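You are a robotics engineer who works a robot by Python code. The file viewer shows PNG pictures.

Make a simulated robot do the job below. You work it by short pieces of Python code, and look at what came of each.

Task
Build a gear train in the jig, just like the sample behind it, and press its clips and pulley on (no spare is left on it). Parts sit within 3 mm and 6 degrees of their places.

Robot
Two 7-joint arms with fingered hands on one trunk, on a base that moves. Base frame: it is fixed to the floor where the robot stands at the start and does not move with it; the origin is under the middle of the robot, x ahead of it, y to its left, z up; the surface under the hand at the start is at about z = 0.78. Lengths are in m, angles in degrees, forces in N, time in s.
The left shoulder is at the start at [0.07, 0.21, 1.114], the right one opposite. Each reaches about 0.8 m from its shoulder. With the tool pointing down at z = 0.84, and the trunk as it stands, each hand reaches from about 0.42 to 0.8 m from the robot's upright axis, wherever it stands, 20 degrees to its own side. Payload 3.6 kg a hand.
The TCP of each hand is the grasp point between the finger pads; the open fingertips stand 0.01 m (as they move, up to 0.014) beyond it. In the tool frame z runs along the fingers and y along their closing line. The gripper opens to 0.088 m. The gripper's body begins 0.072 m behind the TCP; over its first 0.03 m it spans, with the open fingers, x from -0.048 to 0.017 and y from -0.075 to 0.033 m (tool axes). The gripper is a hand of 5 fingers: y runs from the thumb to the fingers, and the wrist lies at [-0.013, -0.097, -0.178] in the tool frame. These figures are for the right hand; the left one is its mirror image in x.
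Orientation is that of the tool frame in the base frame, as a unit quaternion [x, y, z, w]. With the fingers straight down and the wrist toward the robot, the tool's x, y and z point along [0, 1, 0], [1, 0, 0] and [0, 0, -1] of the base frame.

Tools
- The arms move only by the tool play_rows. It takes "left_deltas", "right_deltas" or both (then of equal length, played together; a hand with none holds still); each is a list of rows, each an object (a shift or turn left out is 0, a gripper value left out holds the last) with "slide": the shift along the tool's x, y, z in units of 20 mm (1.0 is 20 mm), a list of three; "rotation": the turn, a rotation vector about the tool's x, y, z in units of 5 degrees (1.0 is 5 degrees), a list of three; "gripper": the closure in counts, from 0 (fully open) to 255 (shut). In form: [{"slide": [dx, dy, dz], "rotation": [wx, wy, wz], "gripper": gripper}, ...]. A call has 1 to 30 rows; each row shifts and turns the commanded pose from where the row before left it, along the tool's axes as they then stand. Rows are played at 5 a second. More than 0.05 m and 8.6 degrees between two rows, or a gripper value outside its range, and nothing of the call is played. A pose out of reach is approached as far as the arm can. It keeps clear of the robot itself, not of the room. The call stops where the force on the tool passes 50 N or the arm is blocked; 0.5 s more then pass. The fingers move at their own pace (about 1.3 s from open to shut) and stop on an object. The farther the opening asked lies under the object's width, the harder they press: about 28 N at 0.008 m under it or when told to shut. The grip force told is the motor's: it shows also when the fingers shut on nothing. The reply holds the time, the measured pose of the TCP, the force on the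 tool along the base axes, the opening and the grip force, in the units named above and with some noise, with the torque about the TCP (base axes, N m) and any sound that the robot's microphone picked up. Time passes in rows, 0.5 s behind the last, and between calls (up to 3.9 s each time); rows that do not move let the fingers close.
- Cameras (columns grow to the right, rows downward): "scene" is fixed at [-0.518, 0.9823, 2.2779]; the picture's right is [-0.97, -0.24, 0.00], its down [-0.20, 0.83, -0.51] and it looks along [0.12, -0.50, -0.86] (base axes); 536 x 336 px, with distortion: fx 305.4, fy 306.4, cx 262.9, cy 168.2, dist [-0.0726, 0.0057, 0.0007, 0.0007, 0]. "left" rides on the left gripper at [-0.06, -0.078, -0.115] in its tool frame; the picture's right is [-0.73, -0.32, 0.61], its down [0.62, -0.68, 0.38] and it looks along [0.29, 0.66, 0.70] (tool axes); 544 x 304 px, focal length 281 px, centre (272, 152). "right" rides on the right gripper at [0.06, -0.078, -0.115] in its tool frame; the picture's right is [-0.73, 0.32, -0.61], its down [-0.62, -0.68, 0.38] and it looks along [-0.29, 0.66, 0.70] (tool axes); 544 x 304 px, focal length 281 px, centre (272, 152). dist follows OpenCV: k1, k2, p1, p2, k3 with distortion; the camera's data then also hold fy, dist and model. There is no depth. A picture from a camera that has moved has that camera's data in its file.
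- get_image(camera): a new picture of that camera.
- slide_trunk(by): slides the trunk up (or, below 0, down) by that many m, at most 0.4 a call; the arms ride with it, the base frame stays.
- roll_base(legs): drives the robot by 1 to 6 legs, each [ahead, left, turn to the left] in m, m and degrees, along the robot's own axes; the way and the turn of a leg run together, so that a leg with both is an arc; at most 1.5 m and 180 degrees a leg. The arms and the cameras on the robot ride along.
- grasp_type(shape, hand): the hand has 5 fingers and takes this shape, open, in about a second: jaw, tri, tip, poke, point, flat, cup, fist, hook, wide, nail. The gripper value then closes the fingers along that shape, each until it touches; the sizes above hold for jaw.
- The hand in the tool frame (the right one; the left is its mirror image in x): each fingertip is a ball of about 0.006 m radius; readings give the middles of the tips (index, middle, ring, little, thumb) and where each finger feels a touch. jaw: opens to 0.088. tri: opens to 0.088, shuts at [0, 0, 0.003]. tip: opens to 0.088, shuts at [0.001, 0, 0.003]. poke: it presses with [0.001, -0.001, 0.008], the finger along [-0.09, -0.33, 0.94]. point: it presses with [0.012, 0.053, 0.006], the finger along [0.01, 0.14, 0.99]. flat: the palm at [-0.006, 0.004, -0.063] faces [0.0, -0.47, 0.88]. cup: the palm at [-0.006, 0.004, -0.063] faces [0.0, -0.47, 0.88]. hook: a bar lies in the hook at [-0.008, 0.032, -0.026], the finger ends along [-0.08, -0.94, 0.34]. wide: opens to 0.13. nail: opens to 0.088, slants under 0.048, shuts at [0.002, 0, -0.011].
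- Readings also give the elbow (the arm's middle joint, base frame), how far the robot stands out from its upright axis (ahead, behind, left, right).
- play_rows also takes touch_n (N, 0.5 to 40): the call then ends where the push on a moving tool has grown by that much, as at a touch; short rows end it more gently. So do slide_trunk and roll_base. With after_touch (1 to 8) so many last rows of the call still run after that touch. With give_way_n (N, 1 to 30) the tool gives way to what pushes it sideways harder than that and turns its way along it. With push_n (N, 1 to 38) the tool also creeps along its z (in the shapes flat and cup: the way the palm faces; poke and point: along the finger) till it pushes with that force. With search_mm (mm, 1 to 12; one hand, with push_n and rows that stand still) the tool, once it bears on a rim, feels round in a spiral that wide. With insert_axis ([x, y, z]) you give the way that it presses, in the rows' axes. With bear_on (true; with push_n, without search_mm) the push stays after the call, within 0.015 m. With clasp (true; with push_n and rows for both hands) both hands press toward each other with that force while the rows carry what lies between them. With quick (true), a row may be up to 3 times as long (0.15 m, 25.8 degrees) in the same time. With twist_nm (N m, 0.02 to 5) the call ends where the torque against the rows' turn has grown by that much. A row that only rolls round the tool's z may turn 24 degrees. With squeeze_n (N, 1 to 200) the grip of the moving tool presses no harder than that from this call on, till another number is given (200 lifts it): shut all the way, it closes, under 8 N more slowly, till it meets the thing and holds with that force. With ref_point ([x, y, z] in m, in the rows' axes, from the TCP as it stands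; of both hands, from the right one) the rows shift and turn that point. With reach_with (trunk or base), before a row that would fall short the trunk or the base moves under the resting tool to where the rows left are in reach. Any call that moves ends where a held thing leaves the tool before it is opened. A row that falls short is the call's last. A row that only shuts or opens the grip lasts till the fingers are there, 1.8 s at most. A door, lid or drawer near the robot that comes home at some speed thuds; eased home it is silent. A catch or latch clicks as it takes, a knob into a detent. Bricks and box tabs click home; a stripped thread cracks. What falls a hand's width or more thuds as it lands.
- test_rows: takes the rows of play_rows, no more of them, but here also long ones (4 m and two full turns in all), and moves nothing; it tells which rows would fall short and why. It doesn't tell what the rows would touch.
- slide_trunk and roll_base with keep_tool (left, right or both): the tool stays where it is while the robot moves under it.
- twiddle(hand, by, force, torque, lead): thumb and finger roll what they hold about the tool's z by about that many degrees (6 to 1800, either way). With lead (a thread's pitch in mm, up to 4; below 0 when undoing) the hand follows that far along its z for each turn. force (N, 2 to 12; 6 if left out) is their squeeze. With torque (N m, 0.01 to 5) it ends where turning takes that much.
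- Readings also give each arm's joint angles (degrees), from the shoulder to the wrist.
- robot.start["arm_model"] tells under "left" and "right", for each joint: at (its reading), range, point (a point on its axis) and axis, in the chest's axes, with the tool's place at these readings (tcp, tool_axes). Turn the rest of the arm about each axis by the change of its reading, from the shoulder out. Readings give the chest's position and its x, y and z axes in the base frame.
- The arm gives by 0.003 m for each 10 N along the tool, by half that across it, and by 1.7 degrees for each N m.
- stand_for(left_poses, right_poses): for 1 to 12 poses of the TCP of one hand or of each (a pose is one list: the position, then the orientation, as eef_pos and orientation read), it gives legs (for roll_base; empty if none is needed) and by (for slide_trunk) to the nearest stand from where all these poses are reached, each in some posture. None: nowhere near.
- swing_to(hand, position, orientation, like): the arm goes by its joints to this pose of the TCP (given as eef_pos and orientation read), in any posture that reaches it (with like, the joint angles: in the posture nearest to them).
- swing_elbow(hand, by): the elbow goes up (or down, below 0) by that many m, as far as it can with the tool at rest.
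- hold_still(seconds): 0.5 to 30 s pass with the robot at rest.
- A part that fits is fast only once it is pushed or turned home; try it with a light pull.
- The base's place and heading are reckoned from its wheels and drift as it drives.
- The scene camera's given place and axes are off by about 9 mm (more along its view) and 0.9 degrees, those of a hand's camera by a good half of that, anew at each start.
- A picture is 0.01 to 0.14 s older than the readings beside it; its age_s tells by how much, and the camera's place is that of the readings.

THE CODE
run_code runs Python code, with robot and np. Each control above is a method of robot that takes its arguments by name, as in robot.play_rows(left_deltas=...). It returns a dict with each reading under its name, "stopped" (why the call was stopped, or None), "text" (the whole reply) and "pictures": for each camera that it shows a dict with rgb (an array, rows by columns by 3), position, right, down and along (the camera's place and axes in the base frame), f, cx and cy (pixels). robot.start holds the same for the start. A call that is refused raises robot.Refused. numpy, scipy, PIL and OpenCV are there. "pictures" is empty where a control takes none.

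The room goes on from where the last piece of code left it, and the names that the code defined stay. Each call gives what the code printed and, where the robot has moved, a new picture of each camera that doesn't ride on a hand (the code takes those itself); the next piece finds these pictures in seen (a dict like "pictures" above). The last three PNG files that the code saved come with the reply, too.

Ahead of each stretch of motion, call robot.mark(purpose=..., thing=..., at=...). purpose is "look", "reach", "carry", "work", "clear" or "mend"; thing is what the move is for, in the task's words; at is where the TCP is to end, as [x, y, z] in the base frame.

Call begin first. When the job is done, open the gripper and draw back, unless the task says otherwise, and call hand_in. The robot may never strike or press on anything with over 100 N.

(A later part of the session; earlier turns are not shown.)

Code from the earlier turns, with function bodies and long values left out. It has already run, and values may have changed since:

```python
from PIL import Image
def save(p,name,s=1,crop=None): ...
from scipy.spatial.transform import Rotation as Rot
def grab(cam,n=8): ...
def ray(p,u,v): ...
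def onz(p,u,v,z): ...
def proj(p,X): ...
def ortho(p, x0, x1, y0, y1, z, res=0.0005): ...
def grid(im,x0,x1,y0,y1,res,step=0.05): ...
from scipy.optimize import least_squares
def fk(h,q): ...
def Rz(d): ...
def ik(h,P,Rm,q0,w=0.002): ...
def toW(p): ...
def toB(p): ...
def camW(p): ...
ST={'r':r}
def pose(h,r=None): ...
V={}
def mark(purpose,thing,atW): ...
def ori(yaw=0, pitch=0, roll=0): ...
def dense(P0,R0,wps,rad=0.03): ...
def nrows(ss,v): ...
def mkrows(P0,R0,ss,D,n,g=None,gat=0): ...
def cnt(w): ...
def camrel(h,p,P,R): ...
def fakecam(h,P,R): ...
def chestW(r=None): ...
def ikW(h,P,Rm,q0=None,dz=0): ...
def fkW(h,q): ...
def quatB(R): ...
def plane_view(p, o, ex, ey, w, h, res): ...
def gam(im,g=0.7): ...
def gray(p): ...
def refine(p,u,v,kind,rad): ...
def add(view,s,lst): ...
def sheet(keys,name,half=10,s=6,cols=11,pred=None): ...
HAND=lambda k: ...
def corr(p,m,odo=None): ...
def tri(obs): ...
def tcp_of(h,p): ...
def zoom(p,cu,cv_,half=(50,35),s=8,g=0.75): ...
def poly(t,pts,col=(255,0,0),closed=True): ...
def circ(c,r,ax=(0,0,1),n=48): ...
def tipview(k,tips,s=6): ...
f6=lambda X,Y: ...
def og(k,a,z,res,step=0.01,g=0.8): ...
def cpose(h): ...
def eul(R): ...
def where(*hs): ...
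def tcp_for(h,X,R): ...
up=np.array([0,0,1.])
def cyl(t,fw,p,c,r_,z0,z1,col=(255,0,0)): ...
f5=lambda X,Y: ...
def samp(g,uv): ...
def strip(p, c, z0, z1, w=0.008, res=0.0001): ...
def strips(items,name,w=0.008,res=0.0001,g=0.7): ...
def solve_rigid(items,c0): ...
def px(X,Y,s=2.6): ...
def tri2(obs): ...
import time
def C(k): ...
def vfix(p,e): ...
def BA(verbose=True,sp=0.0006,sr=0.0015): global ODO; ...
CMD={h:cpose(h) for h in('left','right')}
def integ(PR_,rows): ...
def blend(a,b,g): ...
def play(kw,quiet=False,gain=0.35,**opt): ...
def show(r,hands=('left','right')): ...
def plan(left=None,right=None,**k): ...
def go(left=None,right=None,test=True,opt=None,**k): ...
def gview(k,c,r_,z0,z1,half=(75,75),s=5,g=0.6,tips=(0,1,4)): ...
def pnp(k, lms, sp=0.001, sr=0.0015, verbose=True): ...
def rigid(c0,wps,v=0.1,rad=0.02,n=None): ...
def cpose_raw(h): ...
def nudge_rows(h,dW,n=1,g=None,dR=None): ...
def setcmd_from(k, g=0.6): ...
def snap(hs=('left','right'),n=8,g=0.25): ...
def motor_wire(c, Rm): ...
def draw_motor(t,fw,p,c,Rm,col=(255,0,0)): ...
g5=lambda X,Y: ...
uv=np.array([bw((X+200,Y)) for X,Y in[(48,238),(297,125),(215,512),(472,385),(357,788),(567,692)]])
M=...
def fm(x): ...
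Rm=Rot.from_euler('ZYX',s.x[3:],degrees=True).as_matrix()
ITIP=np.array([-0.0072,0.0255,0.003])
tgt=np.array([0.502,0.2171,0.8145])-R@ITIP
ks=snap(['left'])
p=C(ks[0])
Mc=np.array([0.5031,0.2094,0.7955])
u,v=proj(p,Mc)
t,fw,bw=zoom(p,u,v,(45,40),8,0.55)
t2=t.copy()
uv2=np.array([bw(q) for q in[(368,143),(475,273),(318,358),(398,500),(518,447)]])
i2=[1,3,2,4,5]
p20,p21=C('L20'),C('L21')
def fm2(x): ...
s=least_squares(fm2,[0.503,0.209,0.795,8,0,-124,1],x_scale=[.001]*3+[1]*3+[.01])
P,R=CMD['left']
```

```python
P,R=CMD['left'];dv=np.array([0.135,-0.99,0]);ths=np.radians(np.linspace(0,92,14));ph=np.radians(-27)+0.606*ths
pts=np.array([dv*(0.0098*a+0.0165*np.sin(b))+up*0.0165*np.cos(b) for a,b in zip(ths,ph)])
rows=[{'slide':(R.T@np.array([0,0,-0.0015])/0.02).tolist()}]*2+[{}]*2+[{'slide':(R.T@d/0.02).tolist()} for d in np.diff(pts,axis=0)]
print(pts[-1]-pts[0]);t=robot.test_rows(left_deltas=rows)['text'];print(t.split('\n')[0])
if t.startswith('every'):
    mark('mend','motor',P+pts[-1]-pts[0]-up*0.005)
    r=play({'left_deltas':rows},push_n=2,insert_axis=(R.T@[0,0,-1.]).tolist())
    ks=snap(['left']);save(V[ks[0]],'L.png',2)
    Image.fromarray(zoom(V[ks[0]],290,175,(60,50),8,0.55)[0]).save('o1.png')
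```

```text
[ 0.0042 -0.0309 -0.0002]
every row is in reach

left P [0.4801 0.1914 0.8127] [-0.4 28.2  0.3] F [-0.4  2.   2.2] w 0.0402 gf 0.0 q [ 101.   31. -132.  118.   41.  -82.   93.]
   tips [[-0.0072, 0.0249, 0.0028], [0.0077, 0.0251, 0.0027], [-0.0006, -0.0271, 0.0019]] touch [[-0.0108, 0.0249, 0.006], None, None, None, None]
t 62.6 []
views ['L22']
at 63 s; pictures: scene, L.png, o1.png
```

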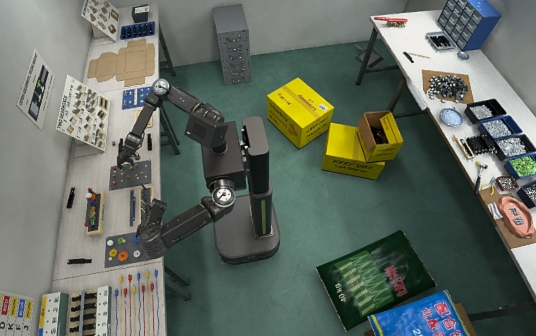

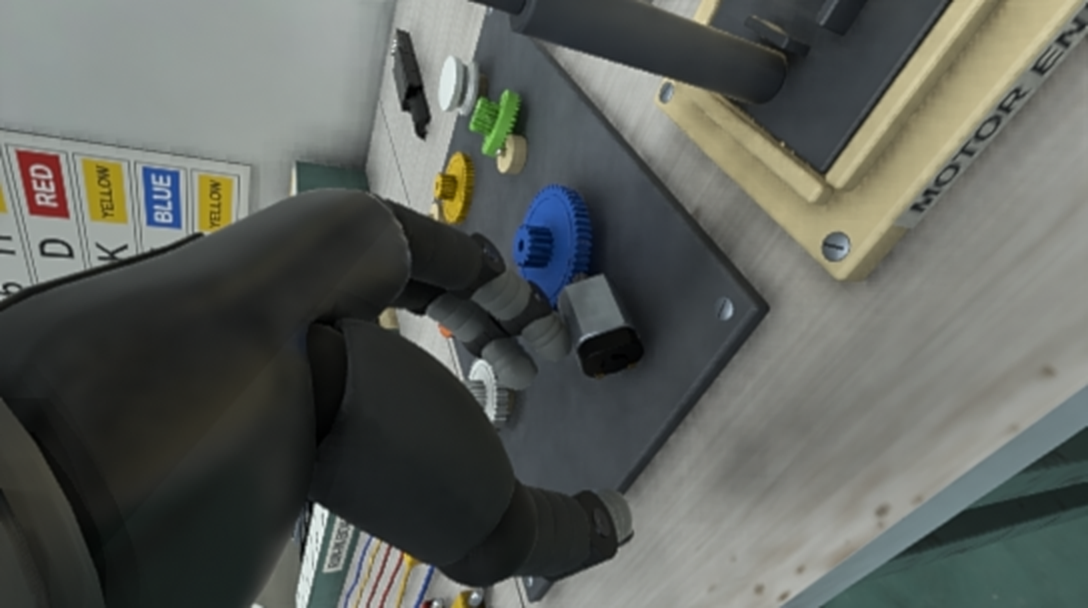

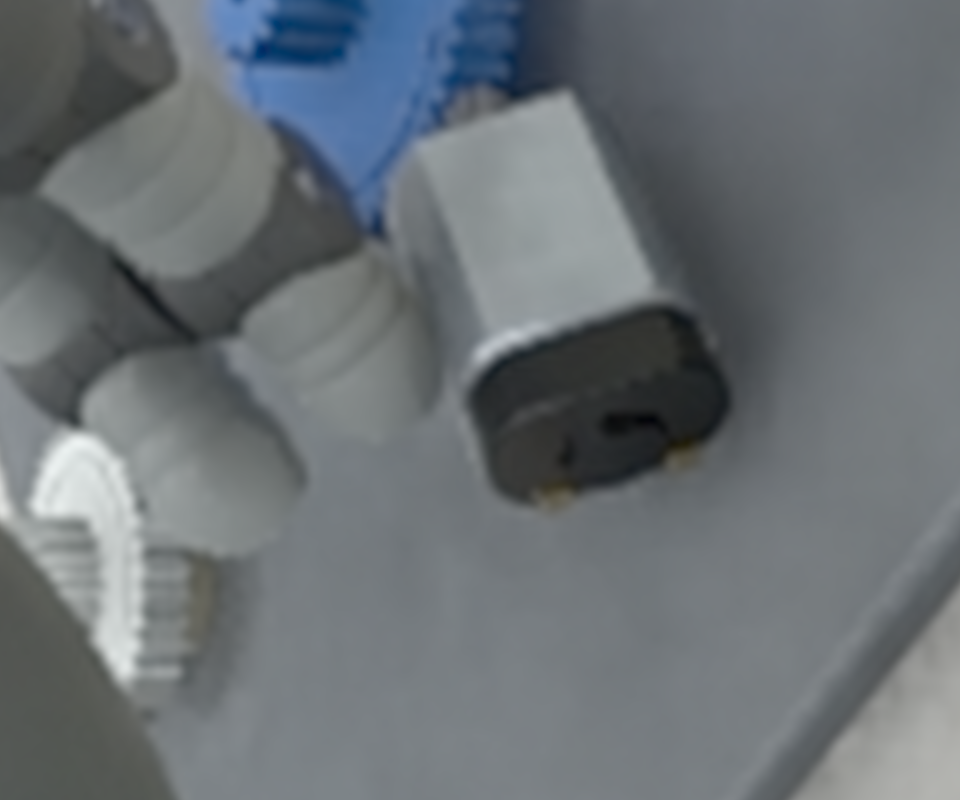

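```python
p=C('L22');t,fw,bw=zoom(p,290,175,(60,50),8,0.55)
uv=np.array([bw(q) for q in[(418,146),(571,90),(490,338),(660,284),(553,497),(682,459)]])
def fm3(x):
    Rm=Rot.from_euler('ZYX',x[3:6],degrees=True).as_matrix();X=0.98*M@Rm.T+x[:3]
    return np.r_[(proj(p,X)-uv).ravel(),(x[2]-0.795)/0.0003,x[4]/1.5]
s=least_squares(fm3,[0.503,0.18,0.795,8,0,-124],x_scale=[.001]*3+[1]*3);print(s.x,np.round(s.fun,1))
Mc=s.x[:3];Rm=Rot.from_euler('ZYX',s.x[3:],degrees=True).as_matrix();draw_motor(t,fw,p,Mc,Rm)
P,R=CMD['left'];print('index',P+R@ITIP,Rm.T@(P+R@ITIP-Mc))
poly(t,fw(proj(p,circ([0.5425,0.18,0.798],0.0217))),(0,255,0))
Image.fromarray(t).save('o1.png')
```

```text
[   0.5046    0.1787    0.795    -5.3953    1.0494 -121.2604] [-0.7 -0.6 -0.2  0.3  0.5  0.4  0.2  0.5  0.4 -0.2 -0.2 -0.4  0.   0.7]
index [0.5059 0.1864 0.8065] [ 0.0004 -0.0138  0.0006]
at 63 s; pictures: o1.png
```

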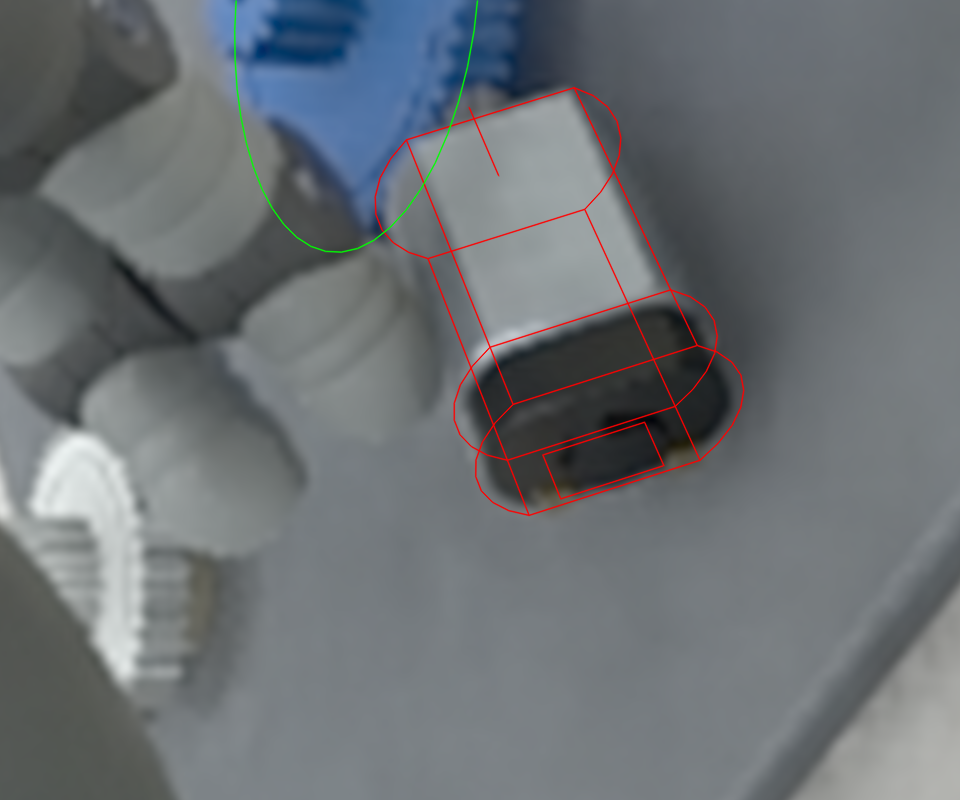

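```python
P,R=CMD['left']
mark('mend','motor',P+[-0.011,0,0])
r=play({'left_deltas':nudge_rows('left',[-0.011,-0.001,0],5)},push_n=1.5,insert_axis=(R.T@[0,0,-1.]).tolist())
P,R=CMD['left'];tgt=np.array([0.494,0.1775,0.8145])-R@ITIP
r=go(left=[(P+up*0.008,R),(tgt,R)],v=0.04,rad=0.004,opt=dict(gain=0.3))
ks=snap(['left']);p=C(ks[0]);t,fw,bw=zoom(p,290,185,(60,50),8,0.55);Image.fromarray(t).save('o1.png');save(V[ks[0]],'L.png',2)
```

```text
left P [0.4682 0.1902 0.8118] [-0.6 28.2  0.1] F [ 0.   0.1 -0.3] w 0.0401 gf 0.0 q [ 103.   29. -134.  121.   42.  -82.   96.]
t 64.2 []
   left rest-cmd mm [0.1 0.1 1.2]
left P [0.4686 0.1828 0.8217] [-0.5 28.2  0.2] F [-0.   0.1 -0.8] w 0.0397 gf 0.0 q [ 106.   27. -136.  121.   45.  -81.   98.]
t 65.6 []
views ['L23']
at 66 s; pictures: scene, o1.png, L.png
```

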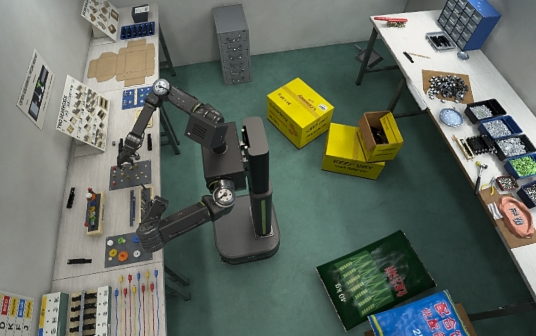

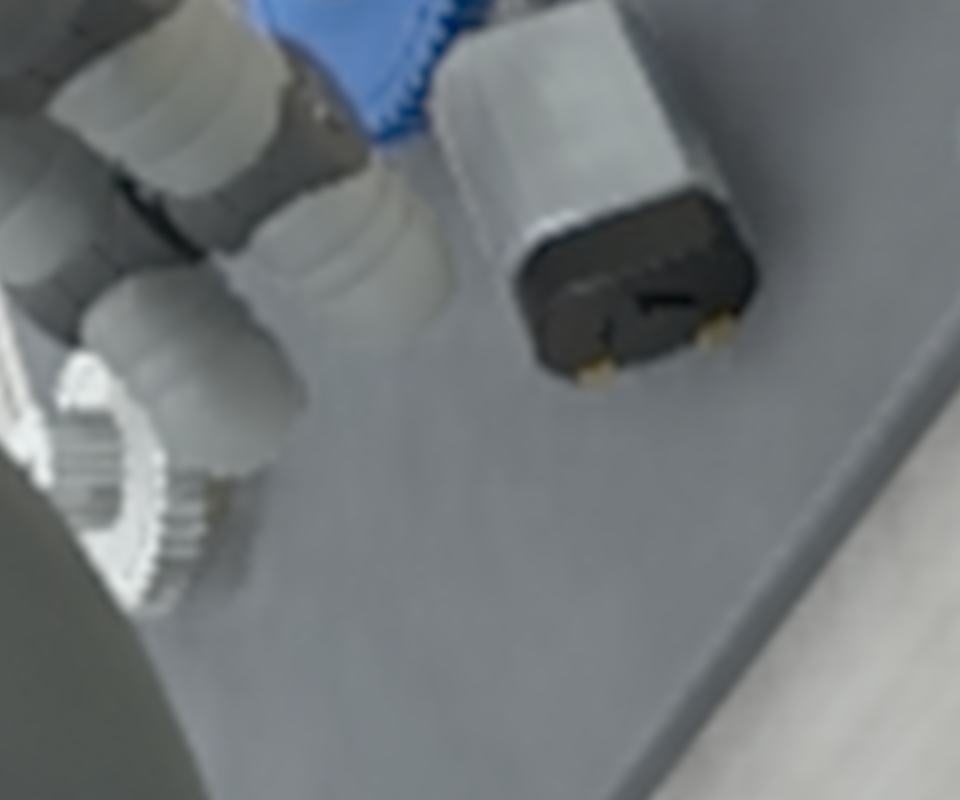

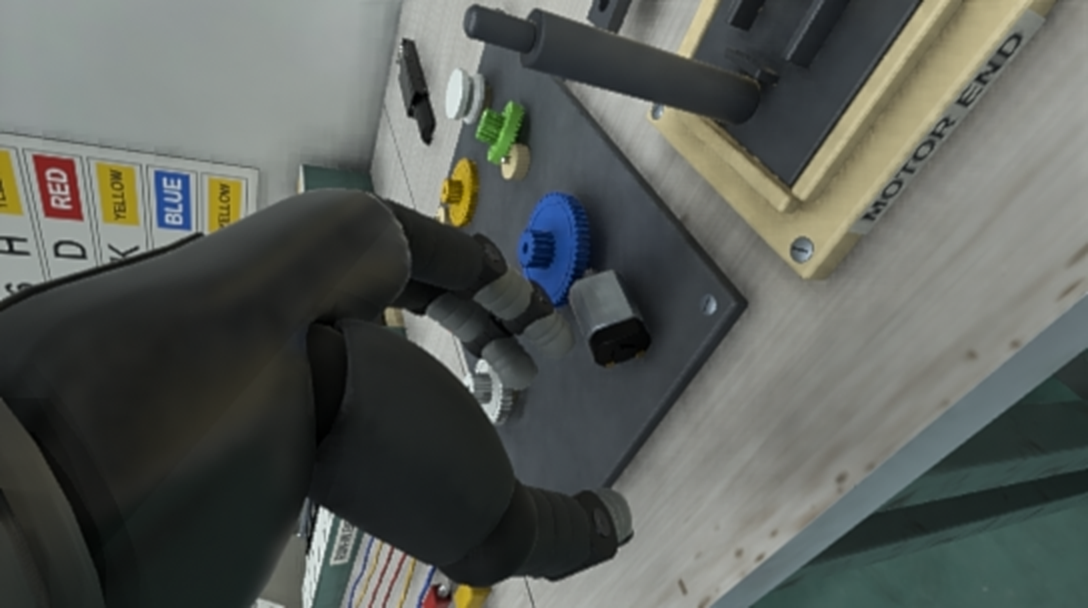

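```python
uv=np.array([bw(q) for q in[(468,38),(612,-3),(535,226),(692,175),(598,374),(716,330)]])
s=least_squares(fm3,[0.5,0.18,0.795,0,0,-124],x_scale=[.001]*3+[1]*3);print(s.x,np.round(s.fun,1))
Mc=s.x[:3];Rm=Rot.from_euler('ZYX',s.x[3:],degrees=True).as_matrix()
t,fw,bw=zoom(p,290,165,(60,50),8,0.55);draw_motor(t,fw,p,Mc,Rm)
P,R=CMD['left'];print('index',P+R@ITIP)
poly(t,fw(proj(p,circ([0.5425,0.18,0.798],0.0217))),(0,255,0));poly(t,fw(proj(p,circ([0.5425,0.18,0.807],0.0065))),(0,255,0))
Image.fromarray(t).save('o1.png')
```

```text
[   0.4997    0.1729    0.795    -6.7027    1.0933 -122.7929] [-0.8  0.1 -0.4 -0.7  0.5  0.2  0.6  0.2 -0.  -0.3 -0.2  0.4 -0.1  0.7]
index [0.494  0.1775 0.8149]
at 66 s; pictures: o1.png
```

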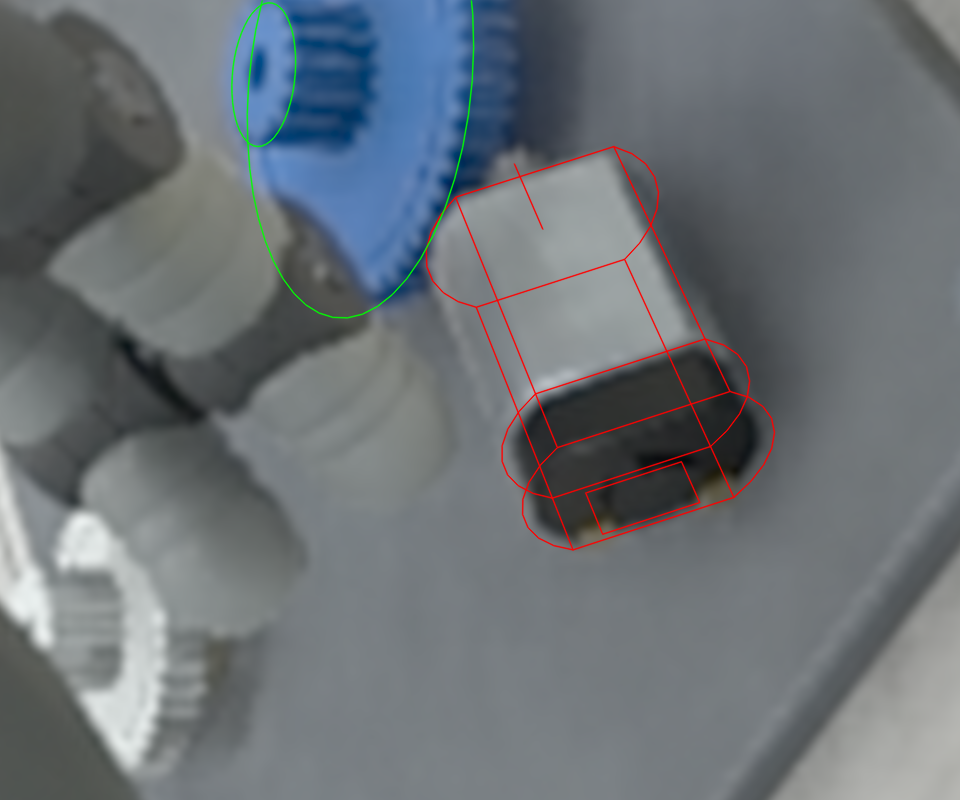

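```python
R=ori(-3,0,16);tgt=np.array([0.4995,0.1728,0.8125])-R@ITIP
mark('mend','motor',tgt+[-0.012,0,-0.003])
r=go(left=[(tgt+up*0.002,R),(tgt,R)],v=0.1,rad=0.002,opt=dict(gain=0.2))
P,R=CMD['left']
r=play({'left_deltas':[{},{},{}]+nudge_rows('left',[-0.013,0.0012,0],5)},push_n=2,insert_axis=(R.T@[0,0,-1.]).tolist())
ks=snap(['left']);p=C(ks[0]);t,fw,bw=zoom(p,290,185,(60,50),8,0.55);Image.fromarray(t).save('o1.png');print(CMD['left'][0]+R@ITIP)
```

```text
left rest-cmd mm [-0.4  0.2 -1.5]
left P [0.474  0.1804 0.8159] [-2.9 15.8 -0.3] F [-0.2 -0.5  0.5] w 0.0404 gf 0.0 q [ 106.   36. -135.  123.   40.  -69.   97.]
t 68.1 []

left P [0.4625 0.1807 0.8172] [-2.9 15.7 -0.1] F [0.2 0.  1.5] w 0.04 gf 0.1 q [ 106.   37. -135.  126.   38.  -71.   98.]
   tips [[-0.0079, 0.025, 0.0026], [0.0077, 0.0251, 0.0027], [-0.0006, -0.0271, 0.0019]] touch [[-0.011, 0.0268, 0.0102], None, None, None, None]
t 70.2 []
views ['L24']
[0.4876 0.1734 0.8122]
at 70 s; pictures: scene, o1.png
```

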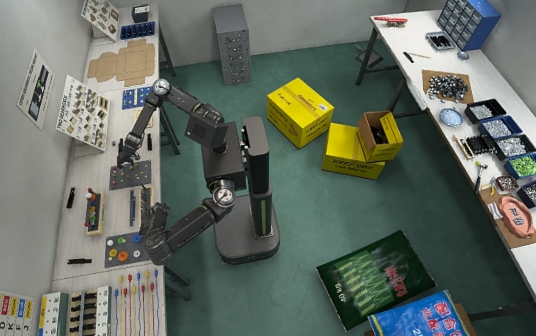

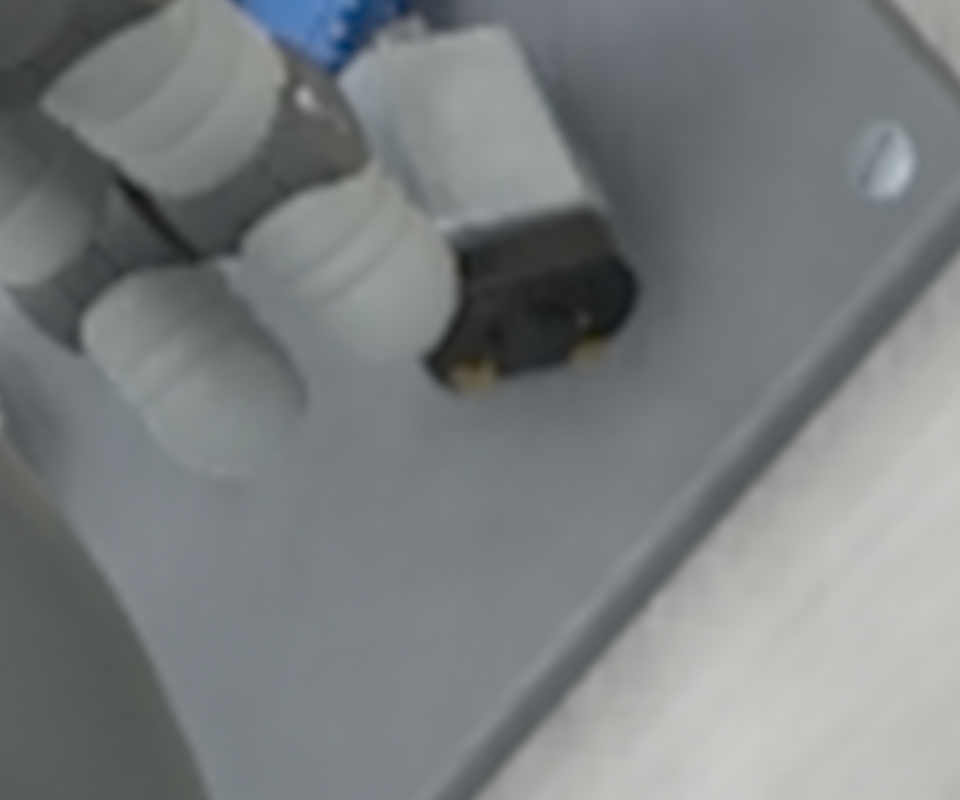

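```python
uv=np.array([bw(q) for q in[(378,48),(505,25),(440,222),(588,198),(475,376),(590,346)]])
s=least_squares(fm3,[0.5,0.18,0.795,0,0,-124],x_scale=[.001]*3+[1]*3);print(s.x,np.round(s.fun,1))
Mc=s.x[:3];Rm=Rot.from_euler('ZYX',s.x[3:],degrees=True).as_matrix()
t,fw,bw=zoom(p,290,165,(60,50),8,0.55);draw_motor(t,fw,p,Mc,Rm)
poly(t,fw(proj(p,circ([0.5425,0.18,0.798],0.0217))),(0,255,0));poly(t,fw(proj(p,circ([0.5425,0.18,0.807],0.0065))),(0,255,0))
Image.fromarray(t).save('o1.png')
```

```text
[   0.5003    0.1733    0.795    -6.9336    0.2626 -122.9156] [-1.1  0.1  0.7 -0.3  0.2  0.4  0.4 -0.5  0.  -0.2 -0.4  0.5 -0.1  0.2]
at 70 s; pictures: o1.png
```

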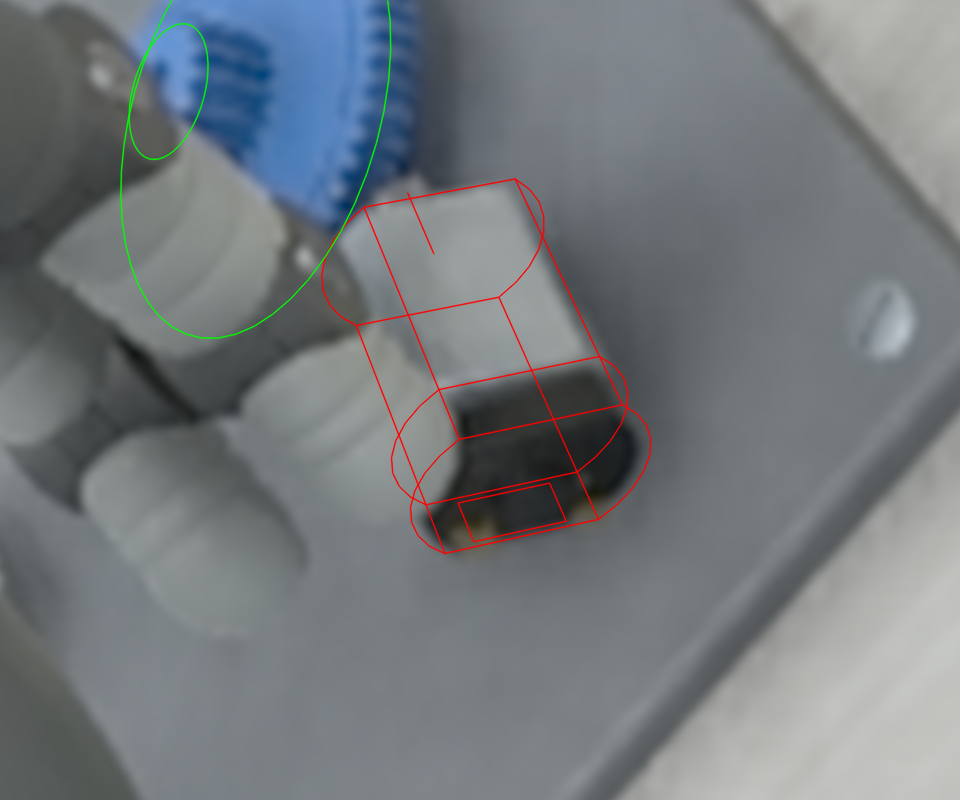

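```python
MTIP=np.array([0.0075,0.0251,0.0027])
P,R0_=CMD['left'];R=ori(-7,0,-12);dv=np.array([-0.12,-0.993,0])
st=Mc-dv*0.0012+up*0.0195;tgt=st-R@MTIP
mark('mend','motor',tgt+dv*0.034)
r=go(left=[(P+up*0.006,R0_),(tgt+up*0.004,R),(tgt,R)],v=0.12,rad=0.003,opt=dict(gain=0.25))
P,R=CMD['left']
ths=np.radians(np.linspace(0,48,8));ph=np.radians(-4)+0.6*ths
pts=np.array([dv*(0.0098*a+0.017*np.sin(b))+up*0.017*np.cos(b) for a,b in zip(ths,ph)])
rows=[{}]*4+[{'slide':(R.T@d/0.02).tolist()} for d in np.diff(pts,axis=0)];print(pts[-1]-pts[0])
r=play({'left_deltas':rows},push_n=2,insert_axis=(R.T@[0,0,-1.]).tolist())
ks=snap(['left']);p=C(ks[0]);t,fw,bw=zoom(p,280,185,(60,50),8,0.55);Image.fromarray(t).save('o1.png');print(CMD['left'][0]+R@MTIP);save(V[ks[0]],'L.png',2)
```

```text
left rest-cmd mm [ 0.5  0.3 -1. ]
left P [0.4752 0.1711 0.8177] [ -7.4 -12.   -0. ] F [ 0.5 -0.3  0.7] w 0.0394 gf 0.1 q [  96.   59. -122.  122.   38.  -43.   86.]
t 73.0 []
[-0.002  -0.0164 -0.0015]

left P [0.4734 0.1558 0.8141] [ -7.2 -12.   -0.2] F [ 0.3 -0.   0.8] w 0.0399 gf 0.1 q [  94.   56. -120.  123.   37.  -45.   89.]
t 75.8 []
views ['L25']
[0.4987 0.1592 0.8108]
at 76 s; pictures: scene, o1.png, L.png
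```

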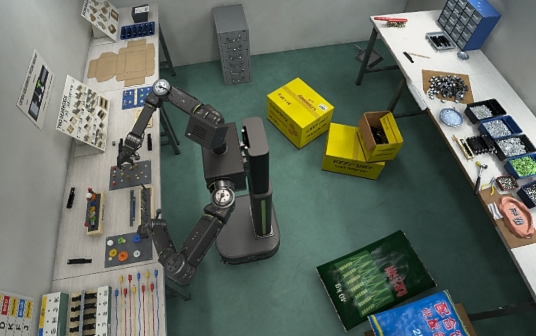

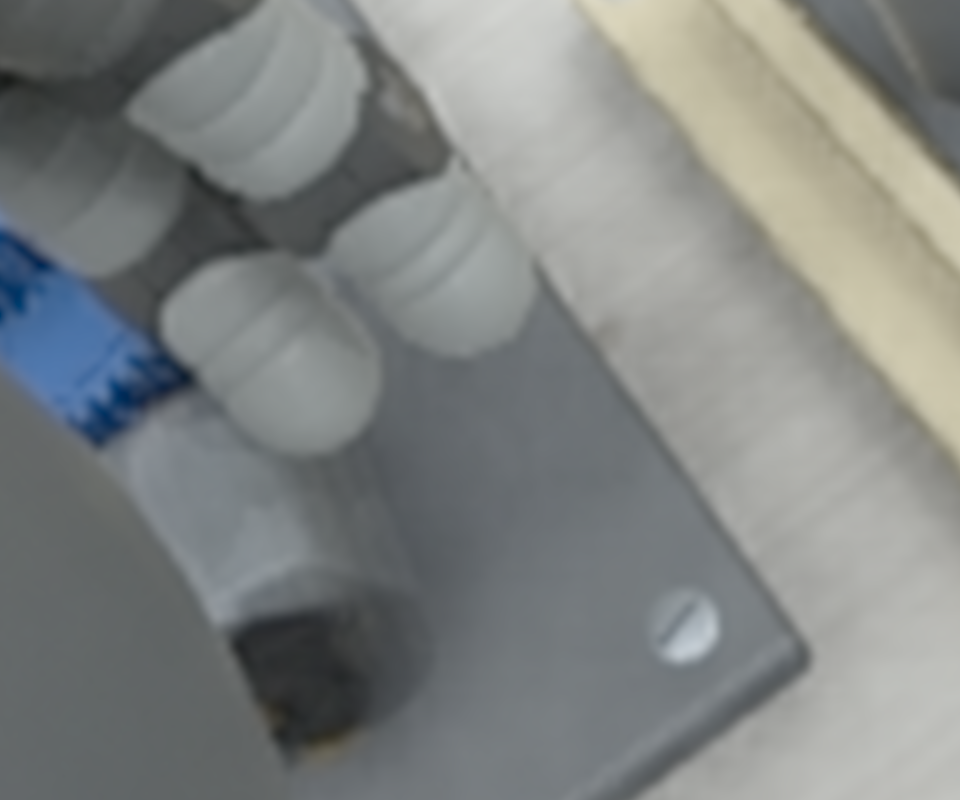

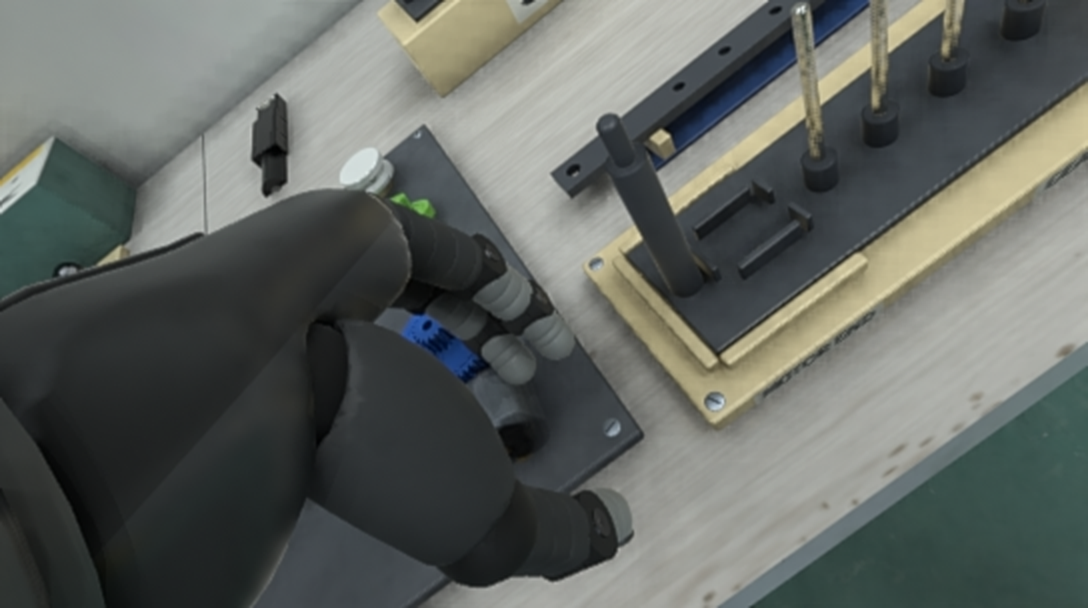

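```python
ks=snap(['left']);p=C(ks[0]);t,fw,bw=zoom(p,260,205,(60,50),8,0.55);t2=t.copy();draw_motor(t2,fw,p,Mc,Rm);Image.fromarray(np.hstack([t[:,100:850],t2[:,100:850]])).save('o1.png')
```

```text
views ['L26']
at 76 s; pictures: o1.png
```

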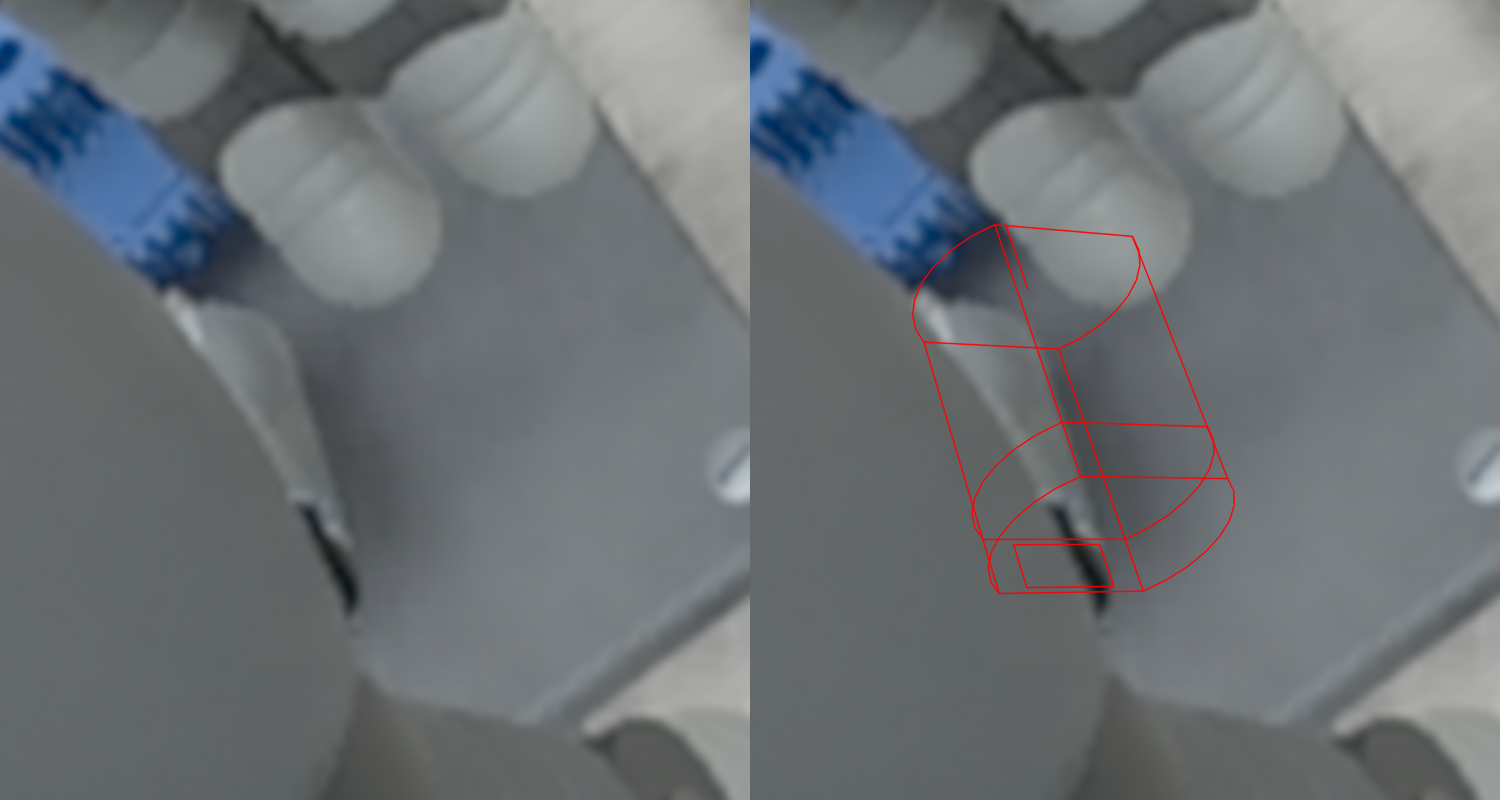

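```python
ims=[]
for c,rl in(([0.5015,0.183,0.7925],180),([0.5015,0.186,0.7925],180)):
    t2=t.copy();draw_motor(t2,fw,p,np.array(c),Rot.from_euler('ZYX',[-7,0,rl],degrees=True).as_matrix());ims.append(t2[150:700,100:600])
Image.fromarray(np.hstack(ims)).save('o1.png')
def ikpath(h,wps,q0,P0,R0,n=10):
    ss,D=dense(P0,R0,wps,0.03);q=np.array(q0,float);worst=(0,0,999)
    for i in np.linspace(0,599,n).astype(int)[1:]:
        q,e,er,mg=ikW(h,D[i,:3],Rot.from_quat(D[i,3:]).as_matrix(),q);worst=(max(worst[0],e),max(worst[1],er),min(worst[2],mg))
    return q,worst
Rx=lambda d:Rot.from_euler('x',d,degrees=True).as_matrix();Ry=lambda d:Rot.from_euler('y',d,degrees=True).as_matrix()
# hand frames in the motor's frame (columns: tool x,y,z)
Lm=np.array([[0,-1,0],[1,0,0],[0,0,1.]]).T
Rmm=np.array([[-1,0,0],[0,1,0],[0,0,-1.]]).T
Mcr=np.array([[0,-1,0],[1,0,0],[0,0,1.]]).T
Rrel=Mcr.T@ori(0,0,-15)
M0=np.array([[1,0,0],[0,0,1],[0,-1,0.]]).T
qR=ST['r']['right_joint angles'];qL=ST['r']['left_joint angles']
H=np.array([0.52,0.03,0.98]);res=[]
t0=time.time()
for a in(0,-25,-50):
  for b in(-40,0,40):
    for c in(-25,0,25):
        Mh=Rz(c)@Rx(a)@Ry(b)@M0
        q2,w2=ikpath('right',[(H,Mh@Rrel)],qR,*CMD['right'],n=6)
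        q1,w1=ikpath('left',[(H,Mh@Lm)],qL,np.array([0.5,0.22,0.85]),ori(0),n=6)
        print(a,b,c,'L',np.round(q1),np.round(w1,3),'R',np.round(q2),np.round(w2,3))
print(time.time()-t0)
```

```text
0 -40 -25 L [ 33.  16. -22.  74. 136. -67. -31.] [ 0.     0.008 14.336] R [  48.   31.  -67.   84. -164.  -52. -172.] [ 0.004 10.681  0.   ]
0 -40 0 L [ 43.  44. -64.  97.  34.  30.  82.] [ 0.     0.002 21.862] R [  59.   22.  -78.   61. -164.  -81. -165.] [0.    0.122 0.   ]
0 -40 25 L [ 12.  24. -29. 112.  54.   4.  30.] [ 0.     0.003 17.137] R [  63.   23.  -81.   61. -164.  -81. -151.] [ 0.009 19.173  0.   ]
0 0 -25 L [ 35.  28. -29.  90. 117. -53.  22.] [ 0.     0.003 27.186] R [  24.   23.  -45.  100. -153.  -27. -171.] [0.    0.01  0.649]
0 0 0 L [ 26.  37. -34. 111.  78. -21.  61.] [ 0.     0.003 24.046] R [  56.   33.  -81.   84. -141.  -54. -152.] [ 0.     0.006 19.387]
0 0 25 L [  9.  15. -22. 124.  12. -36.  98.] [ 0.     0.004 17.416] R [  65.   21.  -89.   58. -151.  -80. -123.] [0.    0.019 0.807]
0 40 -25 L [ 57.  41. -56.  91. 118. -55.  66.] [ 0.     0.003 23.485] R [   6.    2.  -24.  115. -156.   11. -157.] [0.    0.011 3.669]
0 40 0 L [ 45.  46. -48. 113.  76. -40. 112.] [ 0.     0.003 23.394] R [  41.   36.  -60.  104. -127.  -14. -140.] [ 0.     0.005 29.677]
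0 40 25 L [ 24.  25. -28. 127.  27. -64. 138.] [ 0.     0.008 16.979] R [  33.   29.  -39.  106.  -90.   24. -172.] [ 0.009 23.343  0.   ]
-25 -40 -25 L [ 26.   3. -12.  69. 143. -70. -31.] [ 0.    0.01 11.04] R [  64.   42.  -81.   99. -161.  -28. -172.] [0.    0.008 0.   ]
-25 -40 0 L [ 28.  27. -47.  86.  26.  46.  89.] [ 0.     0.002 21.57 ] R [  82.   30. -105.   74. -158.  -66. -162.] [0.    0.008 6.486]
-25 -40 25 L [ 17.  20. -40.  96.  43.  40.  50.] [ 0.     0.003 17.836] R [  83.   23. -105.   61. -164.  -81. -152.] [ 0.006 13.375  0.   ]
-25 0 -25 L [ 25.  15. -17.  84. 126. -57.  19.] [ 0.     0.004 23.756] R [  33.   33.  -47.  113. -156.    6. -163.] [0.    0.009 6.87 ]
-25 0 0 L [ 11.  11. -14. 103. 109. -32.  22.] [ 0.     0.002 24.589] R [  77.   40.  -98.   95. -140.  -35. -149.] [ 0.     0.004 23.031]
-25 0 25 L [  3.   7. -20. 113.  39.  -3.  76.] [ 0.     0.003 20.073] R [  85.   26. -111.   67. -151.  -70. -126.] [0.    0.046 0.   ]
-25 40 -25 L [ 39.  30. -36.  84. 127. -60.  60.] [ 0.     0.005 20.514] R [  11.   -6.  -19.  123. -164.   49. -166.] [0.    0.056 0.   ]
-25 40 0 L [ 22.  30. -26. 107.  95. -36.  85.] [ 0.     0.002 26.149] R [  52.   41.  -62.  111. -134.   13. -136.] [ 0.     0.005 29.091]
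-25 40 25 L [  7.  10. -16. 121.  38. -37. 116.] [ 0.     0.003 22.927] R [  62.   41.  -69.  107.  -90.   16. -172.] [ 0.006 17.699  0.   ]
-50 -40 -25 L [ 21.  -9.  -5.  66. 152. -70. -30.] [ 0.     0.011 10.992] R [ 102.   38. -117.  103. -151.  -18. -157.] [ 0.     0.004 13.452]
-50 -40 0 L [ 22.   8. -37.  73.  23.  62.  97.] [ 0.     0.006 18.893] R [ 105.   26. -126.   79. -159.  -57. -150.] [0.    0.011 5.39 ]
-50 -40 25 L [ 18.   1. -33.  75.  28.  64.  70.] [ 0.     0.007 16.597] R [ 101.   16. -126.   60. -164.  -81. -150.] [0.004 7.766 0.   ]
-50 0 -25 L [ 18.   2. -10.  80. 135. -59.  19.] [ 0.     0.005 22.407] R [  67.   41.  -75.  117. -151.   27. -146.] [ 0.     0.007 13.302]
-50 0 0 L [  7.  -6.  -8.  92. 134. -40.   1.] [ 0.     0.005 17.203] R [ 105.   36. -121.  100. -141.  -22. -137.] [ 0.     0.007 22.749]
-50 0 25 L [ 17.  17. -44.  96.  59.  41.  78.] [ 0.     0.002 21.598] R [ 105.   23. -128.   75. -155.  -59. -125.] [0.    0.028 0.   ]
-50 40 -25 L [ 28.  16. -24.  78. 135. -65.  57.] [ 0.     0.007 14.304] R [  88.   34.  -94.  122. -160.   60.  -87.] [0.    0.012 3.887]
-50 40 0 L [ 12.  10. -14.  97. 116. -43.  60.] [ 0.     0.002 28.543] R [  82.   41.  -86.  113. -132.   29. -129.] [ 0.     0.004 29.656]
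-50 40 25 L [  4.   6. -18. 108. 108. -14.  53.] [ 0.     0.005 25.922] R [  91.   40.  -96.  106.  -90.   18. -172.] [ 0.004 11.752  0.   ]
30.43713903427124
at 76 s; pictures: o1.png
```

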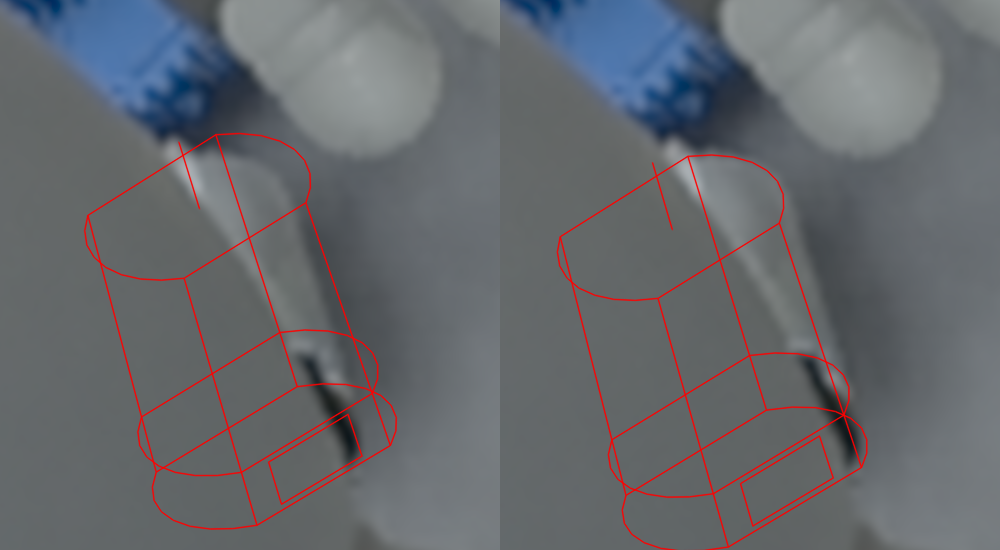

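```python
P,R0_=CMD['left'];R=ori(-26);mid=np.array([0.0036,0,0.0027])
a=np.array([0.4992,0.1635,0.7942])-R@mid;b=np.array([0.4985,0.1985,0.7942])-R@mid
mark('mend','motor',b)
r=go(left=[(a+up*0.016,R)],v=0.08,gl=cnt(0.007),opt=dict(gain=0.25))
r=go(left=[(a,R),(b,R)],v=0.04,rad=0.002,opt=dict(gain=0.25))
R2=ori(-5);c=np.array([0.50,0.2135,0.825])
r=go(left=[(b+[0,-0.003,0.004],R),(b+[0,-0.002,0.022],R),(c,R2)],v=0.08,rad=0.008,gl=cnt(0.046),gat=0.45,opt=dict(gain=0.25))
ks=snap(['left']);k=ks[0];Image.fromarray(np.hstack([og(k,(0.46,0.54,0.17,0.25),0.80,0.00012),gview(k,c,0.0001,0.785,0.80,half=(66.7,66.7),s=5)])).save('o2.png')
```

```text
left rest-cmd mm [-0.8 -0.7 -0.5]
left P [0.4969 0.1596 0.8124] [-26.2  -0.2   0.1] F [-0.2 -0.2  0.3] w 0.007 gf 0.0 q [  99.   51. -124.  116.   45.  -39.   64.]
t 79.0 []
   left rest-cmd mm [-0.3  1.1  0.3]
left P [0.4966 0.1964 0.7972] [-26.2  -0.1  -0. ] F [-1.1 -0.3  1. ] w 0.007 gf 0.0 q [  95.   57. -123.  114.   45.  -35.   57.]
t 81.2 []
   left rest-cmd mm [-1.5 -0.3  0.1]
left P [0.4985 0.2132 0.8251] [-5.1  0.   0.1] F [ 0.1 -0.4 -0.6] w 0.0454 gf 0.1 q [  94.   58. -117.  119.   41.  -54.   77.]
t 84.0 []
views ['L27']
at 84 s; pictures: scene, o2.png
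```

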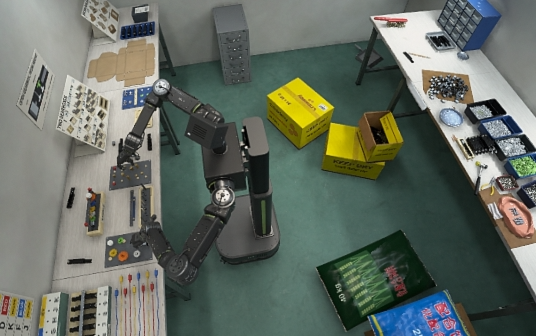

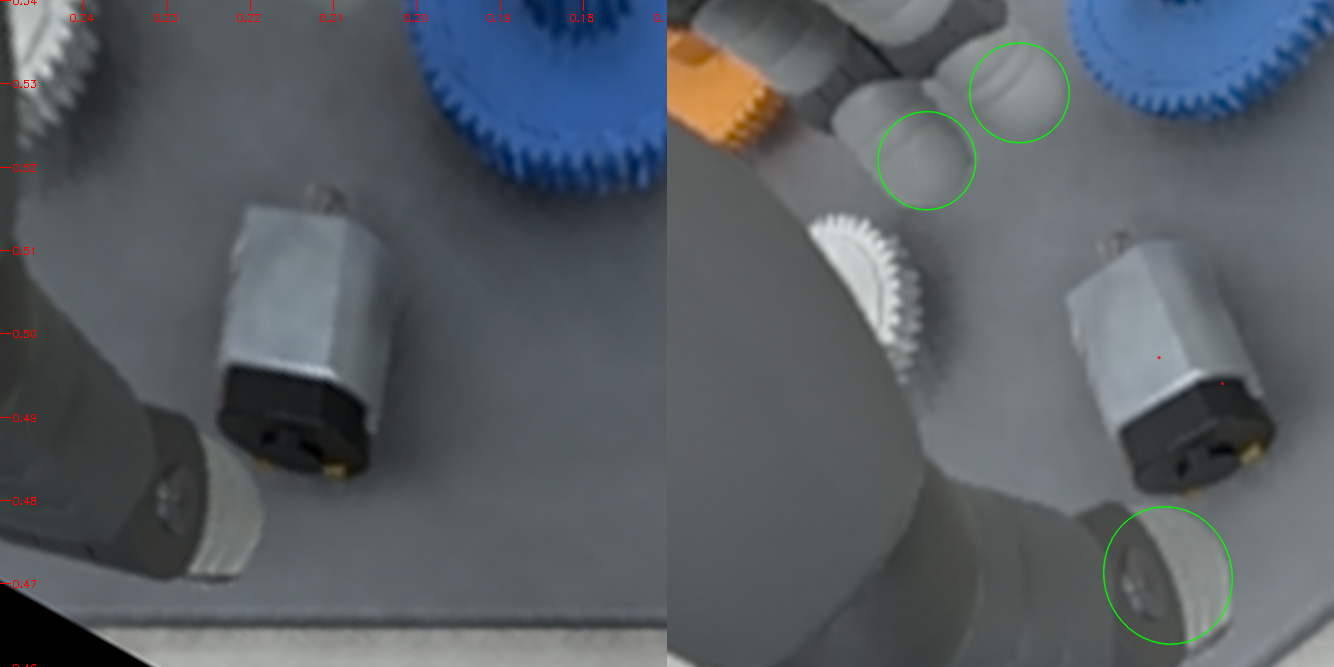

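```python
R=ori(-7.2);Mm=Rz(-7.2)@Rx(180);Mc=np.array([0.5023,0.2159,0.7925])
g=Mc+Mm@[-0.0005,0,0]+up*0.0057
mark('mend','motor',g)
kw=plan(left=[(g+up*0.012,R),(g,R)],v=0.06,rad=0.005);kw['left_deltas']+=[{'gripper':255}]
r=play(kw,squeeze_n=6,gain=0.2)
ks=snap(['left']);k=ks[0];p=C(k);t,fw,bw=zoom(p,272,215,(50,50),7,0.6);draw_motor(t,fw,p,Mc,Mm);Image.fromarray(t).save('o1.png')
PL,RLc=CMD['left'];LrelP=Mm.T@(PL-Mc);LrelR=Mm.T@RLc
RrelR=Mcr.T@ori(0,0,-20);RrelP=np.array([0.001,0,0.003])-RrelR@np.array([0,0,0.0027])
H=np.array([0.52,0.03,1.0]);Mh=Rx(-10)@Ry(20)@M0
Lh=(H+Mh@LrelP,Mh@LrelR);Rh=(H+Mh@RrelP,Mh@RrelR);Rpre=(Rh[0]-Rh[1][:,2]*0.045,Rh[1])
PR,RRc=CMD['right']
kwH=plan(left=[(PL+up*0.06,RLc),(np.array([0.51,0.15,0.97]),blend((PL,RLc),Lh,0.5)[1]),Lh],right=[(PR+up*0.05,RRc),(np.array([0.53,-0.12,1.0]),blend((PR,RRc),Rh,0.6)[1]),Rpre],v=0.2,rad=0.06,gr=cnt(0.036))
print(len(kwH['left_deltas']),robot.test_rows(**kwH)['text'].split('\n')[0])
```

```text
left rest-cmd mm [ 0.4 -0.7 -0.7]
left P [0.5022 0.2153 0.7975] [-7.1 -0.2 -0. ] F [-0.4  0.1  1.1] w 0.0205 gf 6.3 q [  92.   57. -119.  116.   38.  -49.   77.]
   tips [[-0.008, 0.015, 0.0036], [0.0063, 0.0131, 0.0036], [0.001, -0.0242, 0.0027]] touch [[-0.0033, 0.0147, 0.0034], [0.0051, 0.0109, 0.0045], None, None, [-0.0001, -0.0183, 0.003]]
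t 86.6 []
views ['L28']
21 every row is in reach
at 87 s; pictures: scene, o1.png
```

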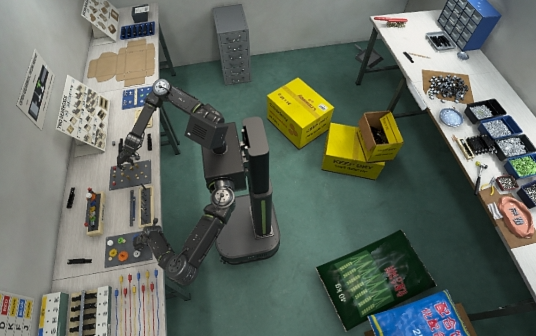

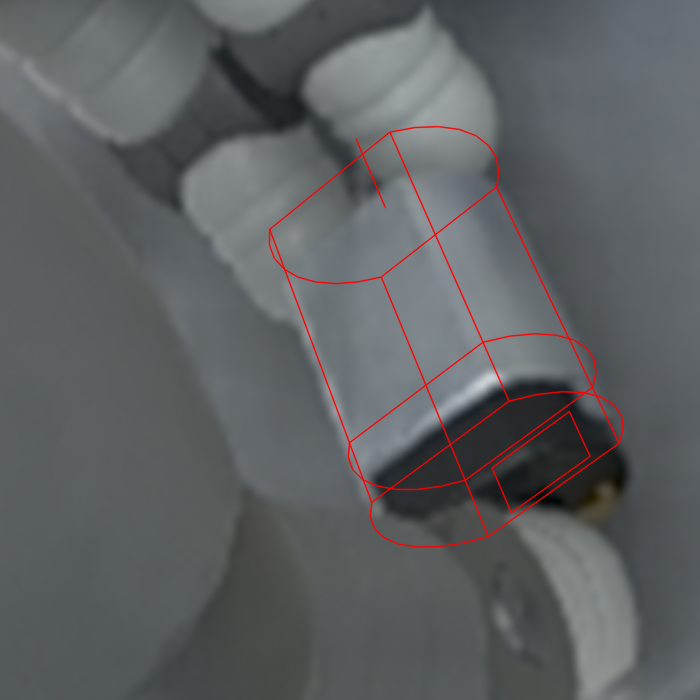

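```python
Mc2=Mc+Mm@[-0.004,0,0];LrelP=Mm.T@(PL-Mc2);Lh=(H+Mh@LrelP,Mh@LrelR)
mark('mend','motor',Lh[0])
r=go(left=[(PL+up*0.06,RLc),(np.array([0.51,0.15,0.97]),blend((PL,RLc),Lh,0.5)[1]),Lh],right=[(PR+up*0.05,RRc),(np.array([0.53,-0.12,1.0]),blend((PR,RRc),Rh,0.6)[1]),Rpre],v=0.2,rad=0.06,gr=cnt(0.036),opt=dict(gain=0.3))
ks=snap();ims=[]
for k in ks:
    p=C(k);u,v=proj(p,H);t,fw,bw=zoom(p,u,v,(53,53),7,0.6);draw_motor(t,fw,p,H,Mh);ims.append(t)
Image.fromarray(np.hstack(ims)).save('o1.png');save(V[ks[0]],'L.png',2);save(V[ks[1]],'R.png',2)
```

```text
left rest-cmd mm [-0.8  0.7  0.2]   right rest-cmd mm [ 0.5 -0.6 -0. ]
left P [0.5226 0.0359 0.9981] [ 115.9  -68.2 -117.4] F [-0.8  0.1  0.2] w 0.0205 gf 6.2 q [ 68.  55. -86. 113. 119.   6.  66.]
   tips [[-0.0063, 0.0133, 0.0047], [0.0074, 0.0126, 0.0033], [0.0007, -0.0221, 0.0016]] touch [[-0.0052, 0.0103, 0.0031], [0.0078, 0.0104, 0.0033], None, None, [0.0011, -0.0179, 0.0028]]
right P [ 0.5062 -0.0168  1.0135] [66.3 14.8 73.3] F [ 0.6 -0.1  0.4] w 0.0347 gf 0.0 q [  42.   47.  -57.  111. -149.  -16. -134.]
t 92.1 []
views ['L29', 'R29']
at 92 s; pictures: scene, o1.png, L.png, R.png
```

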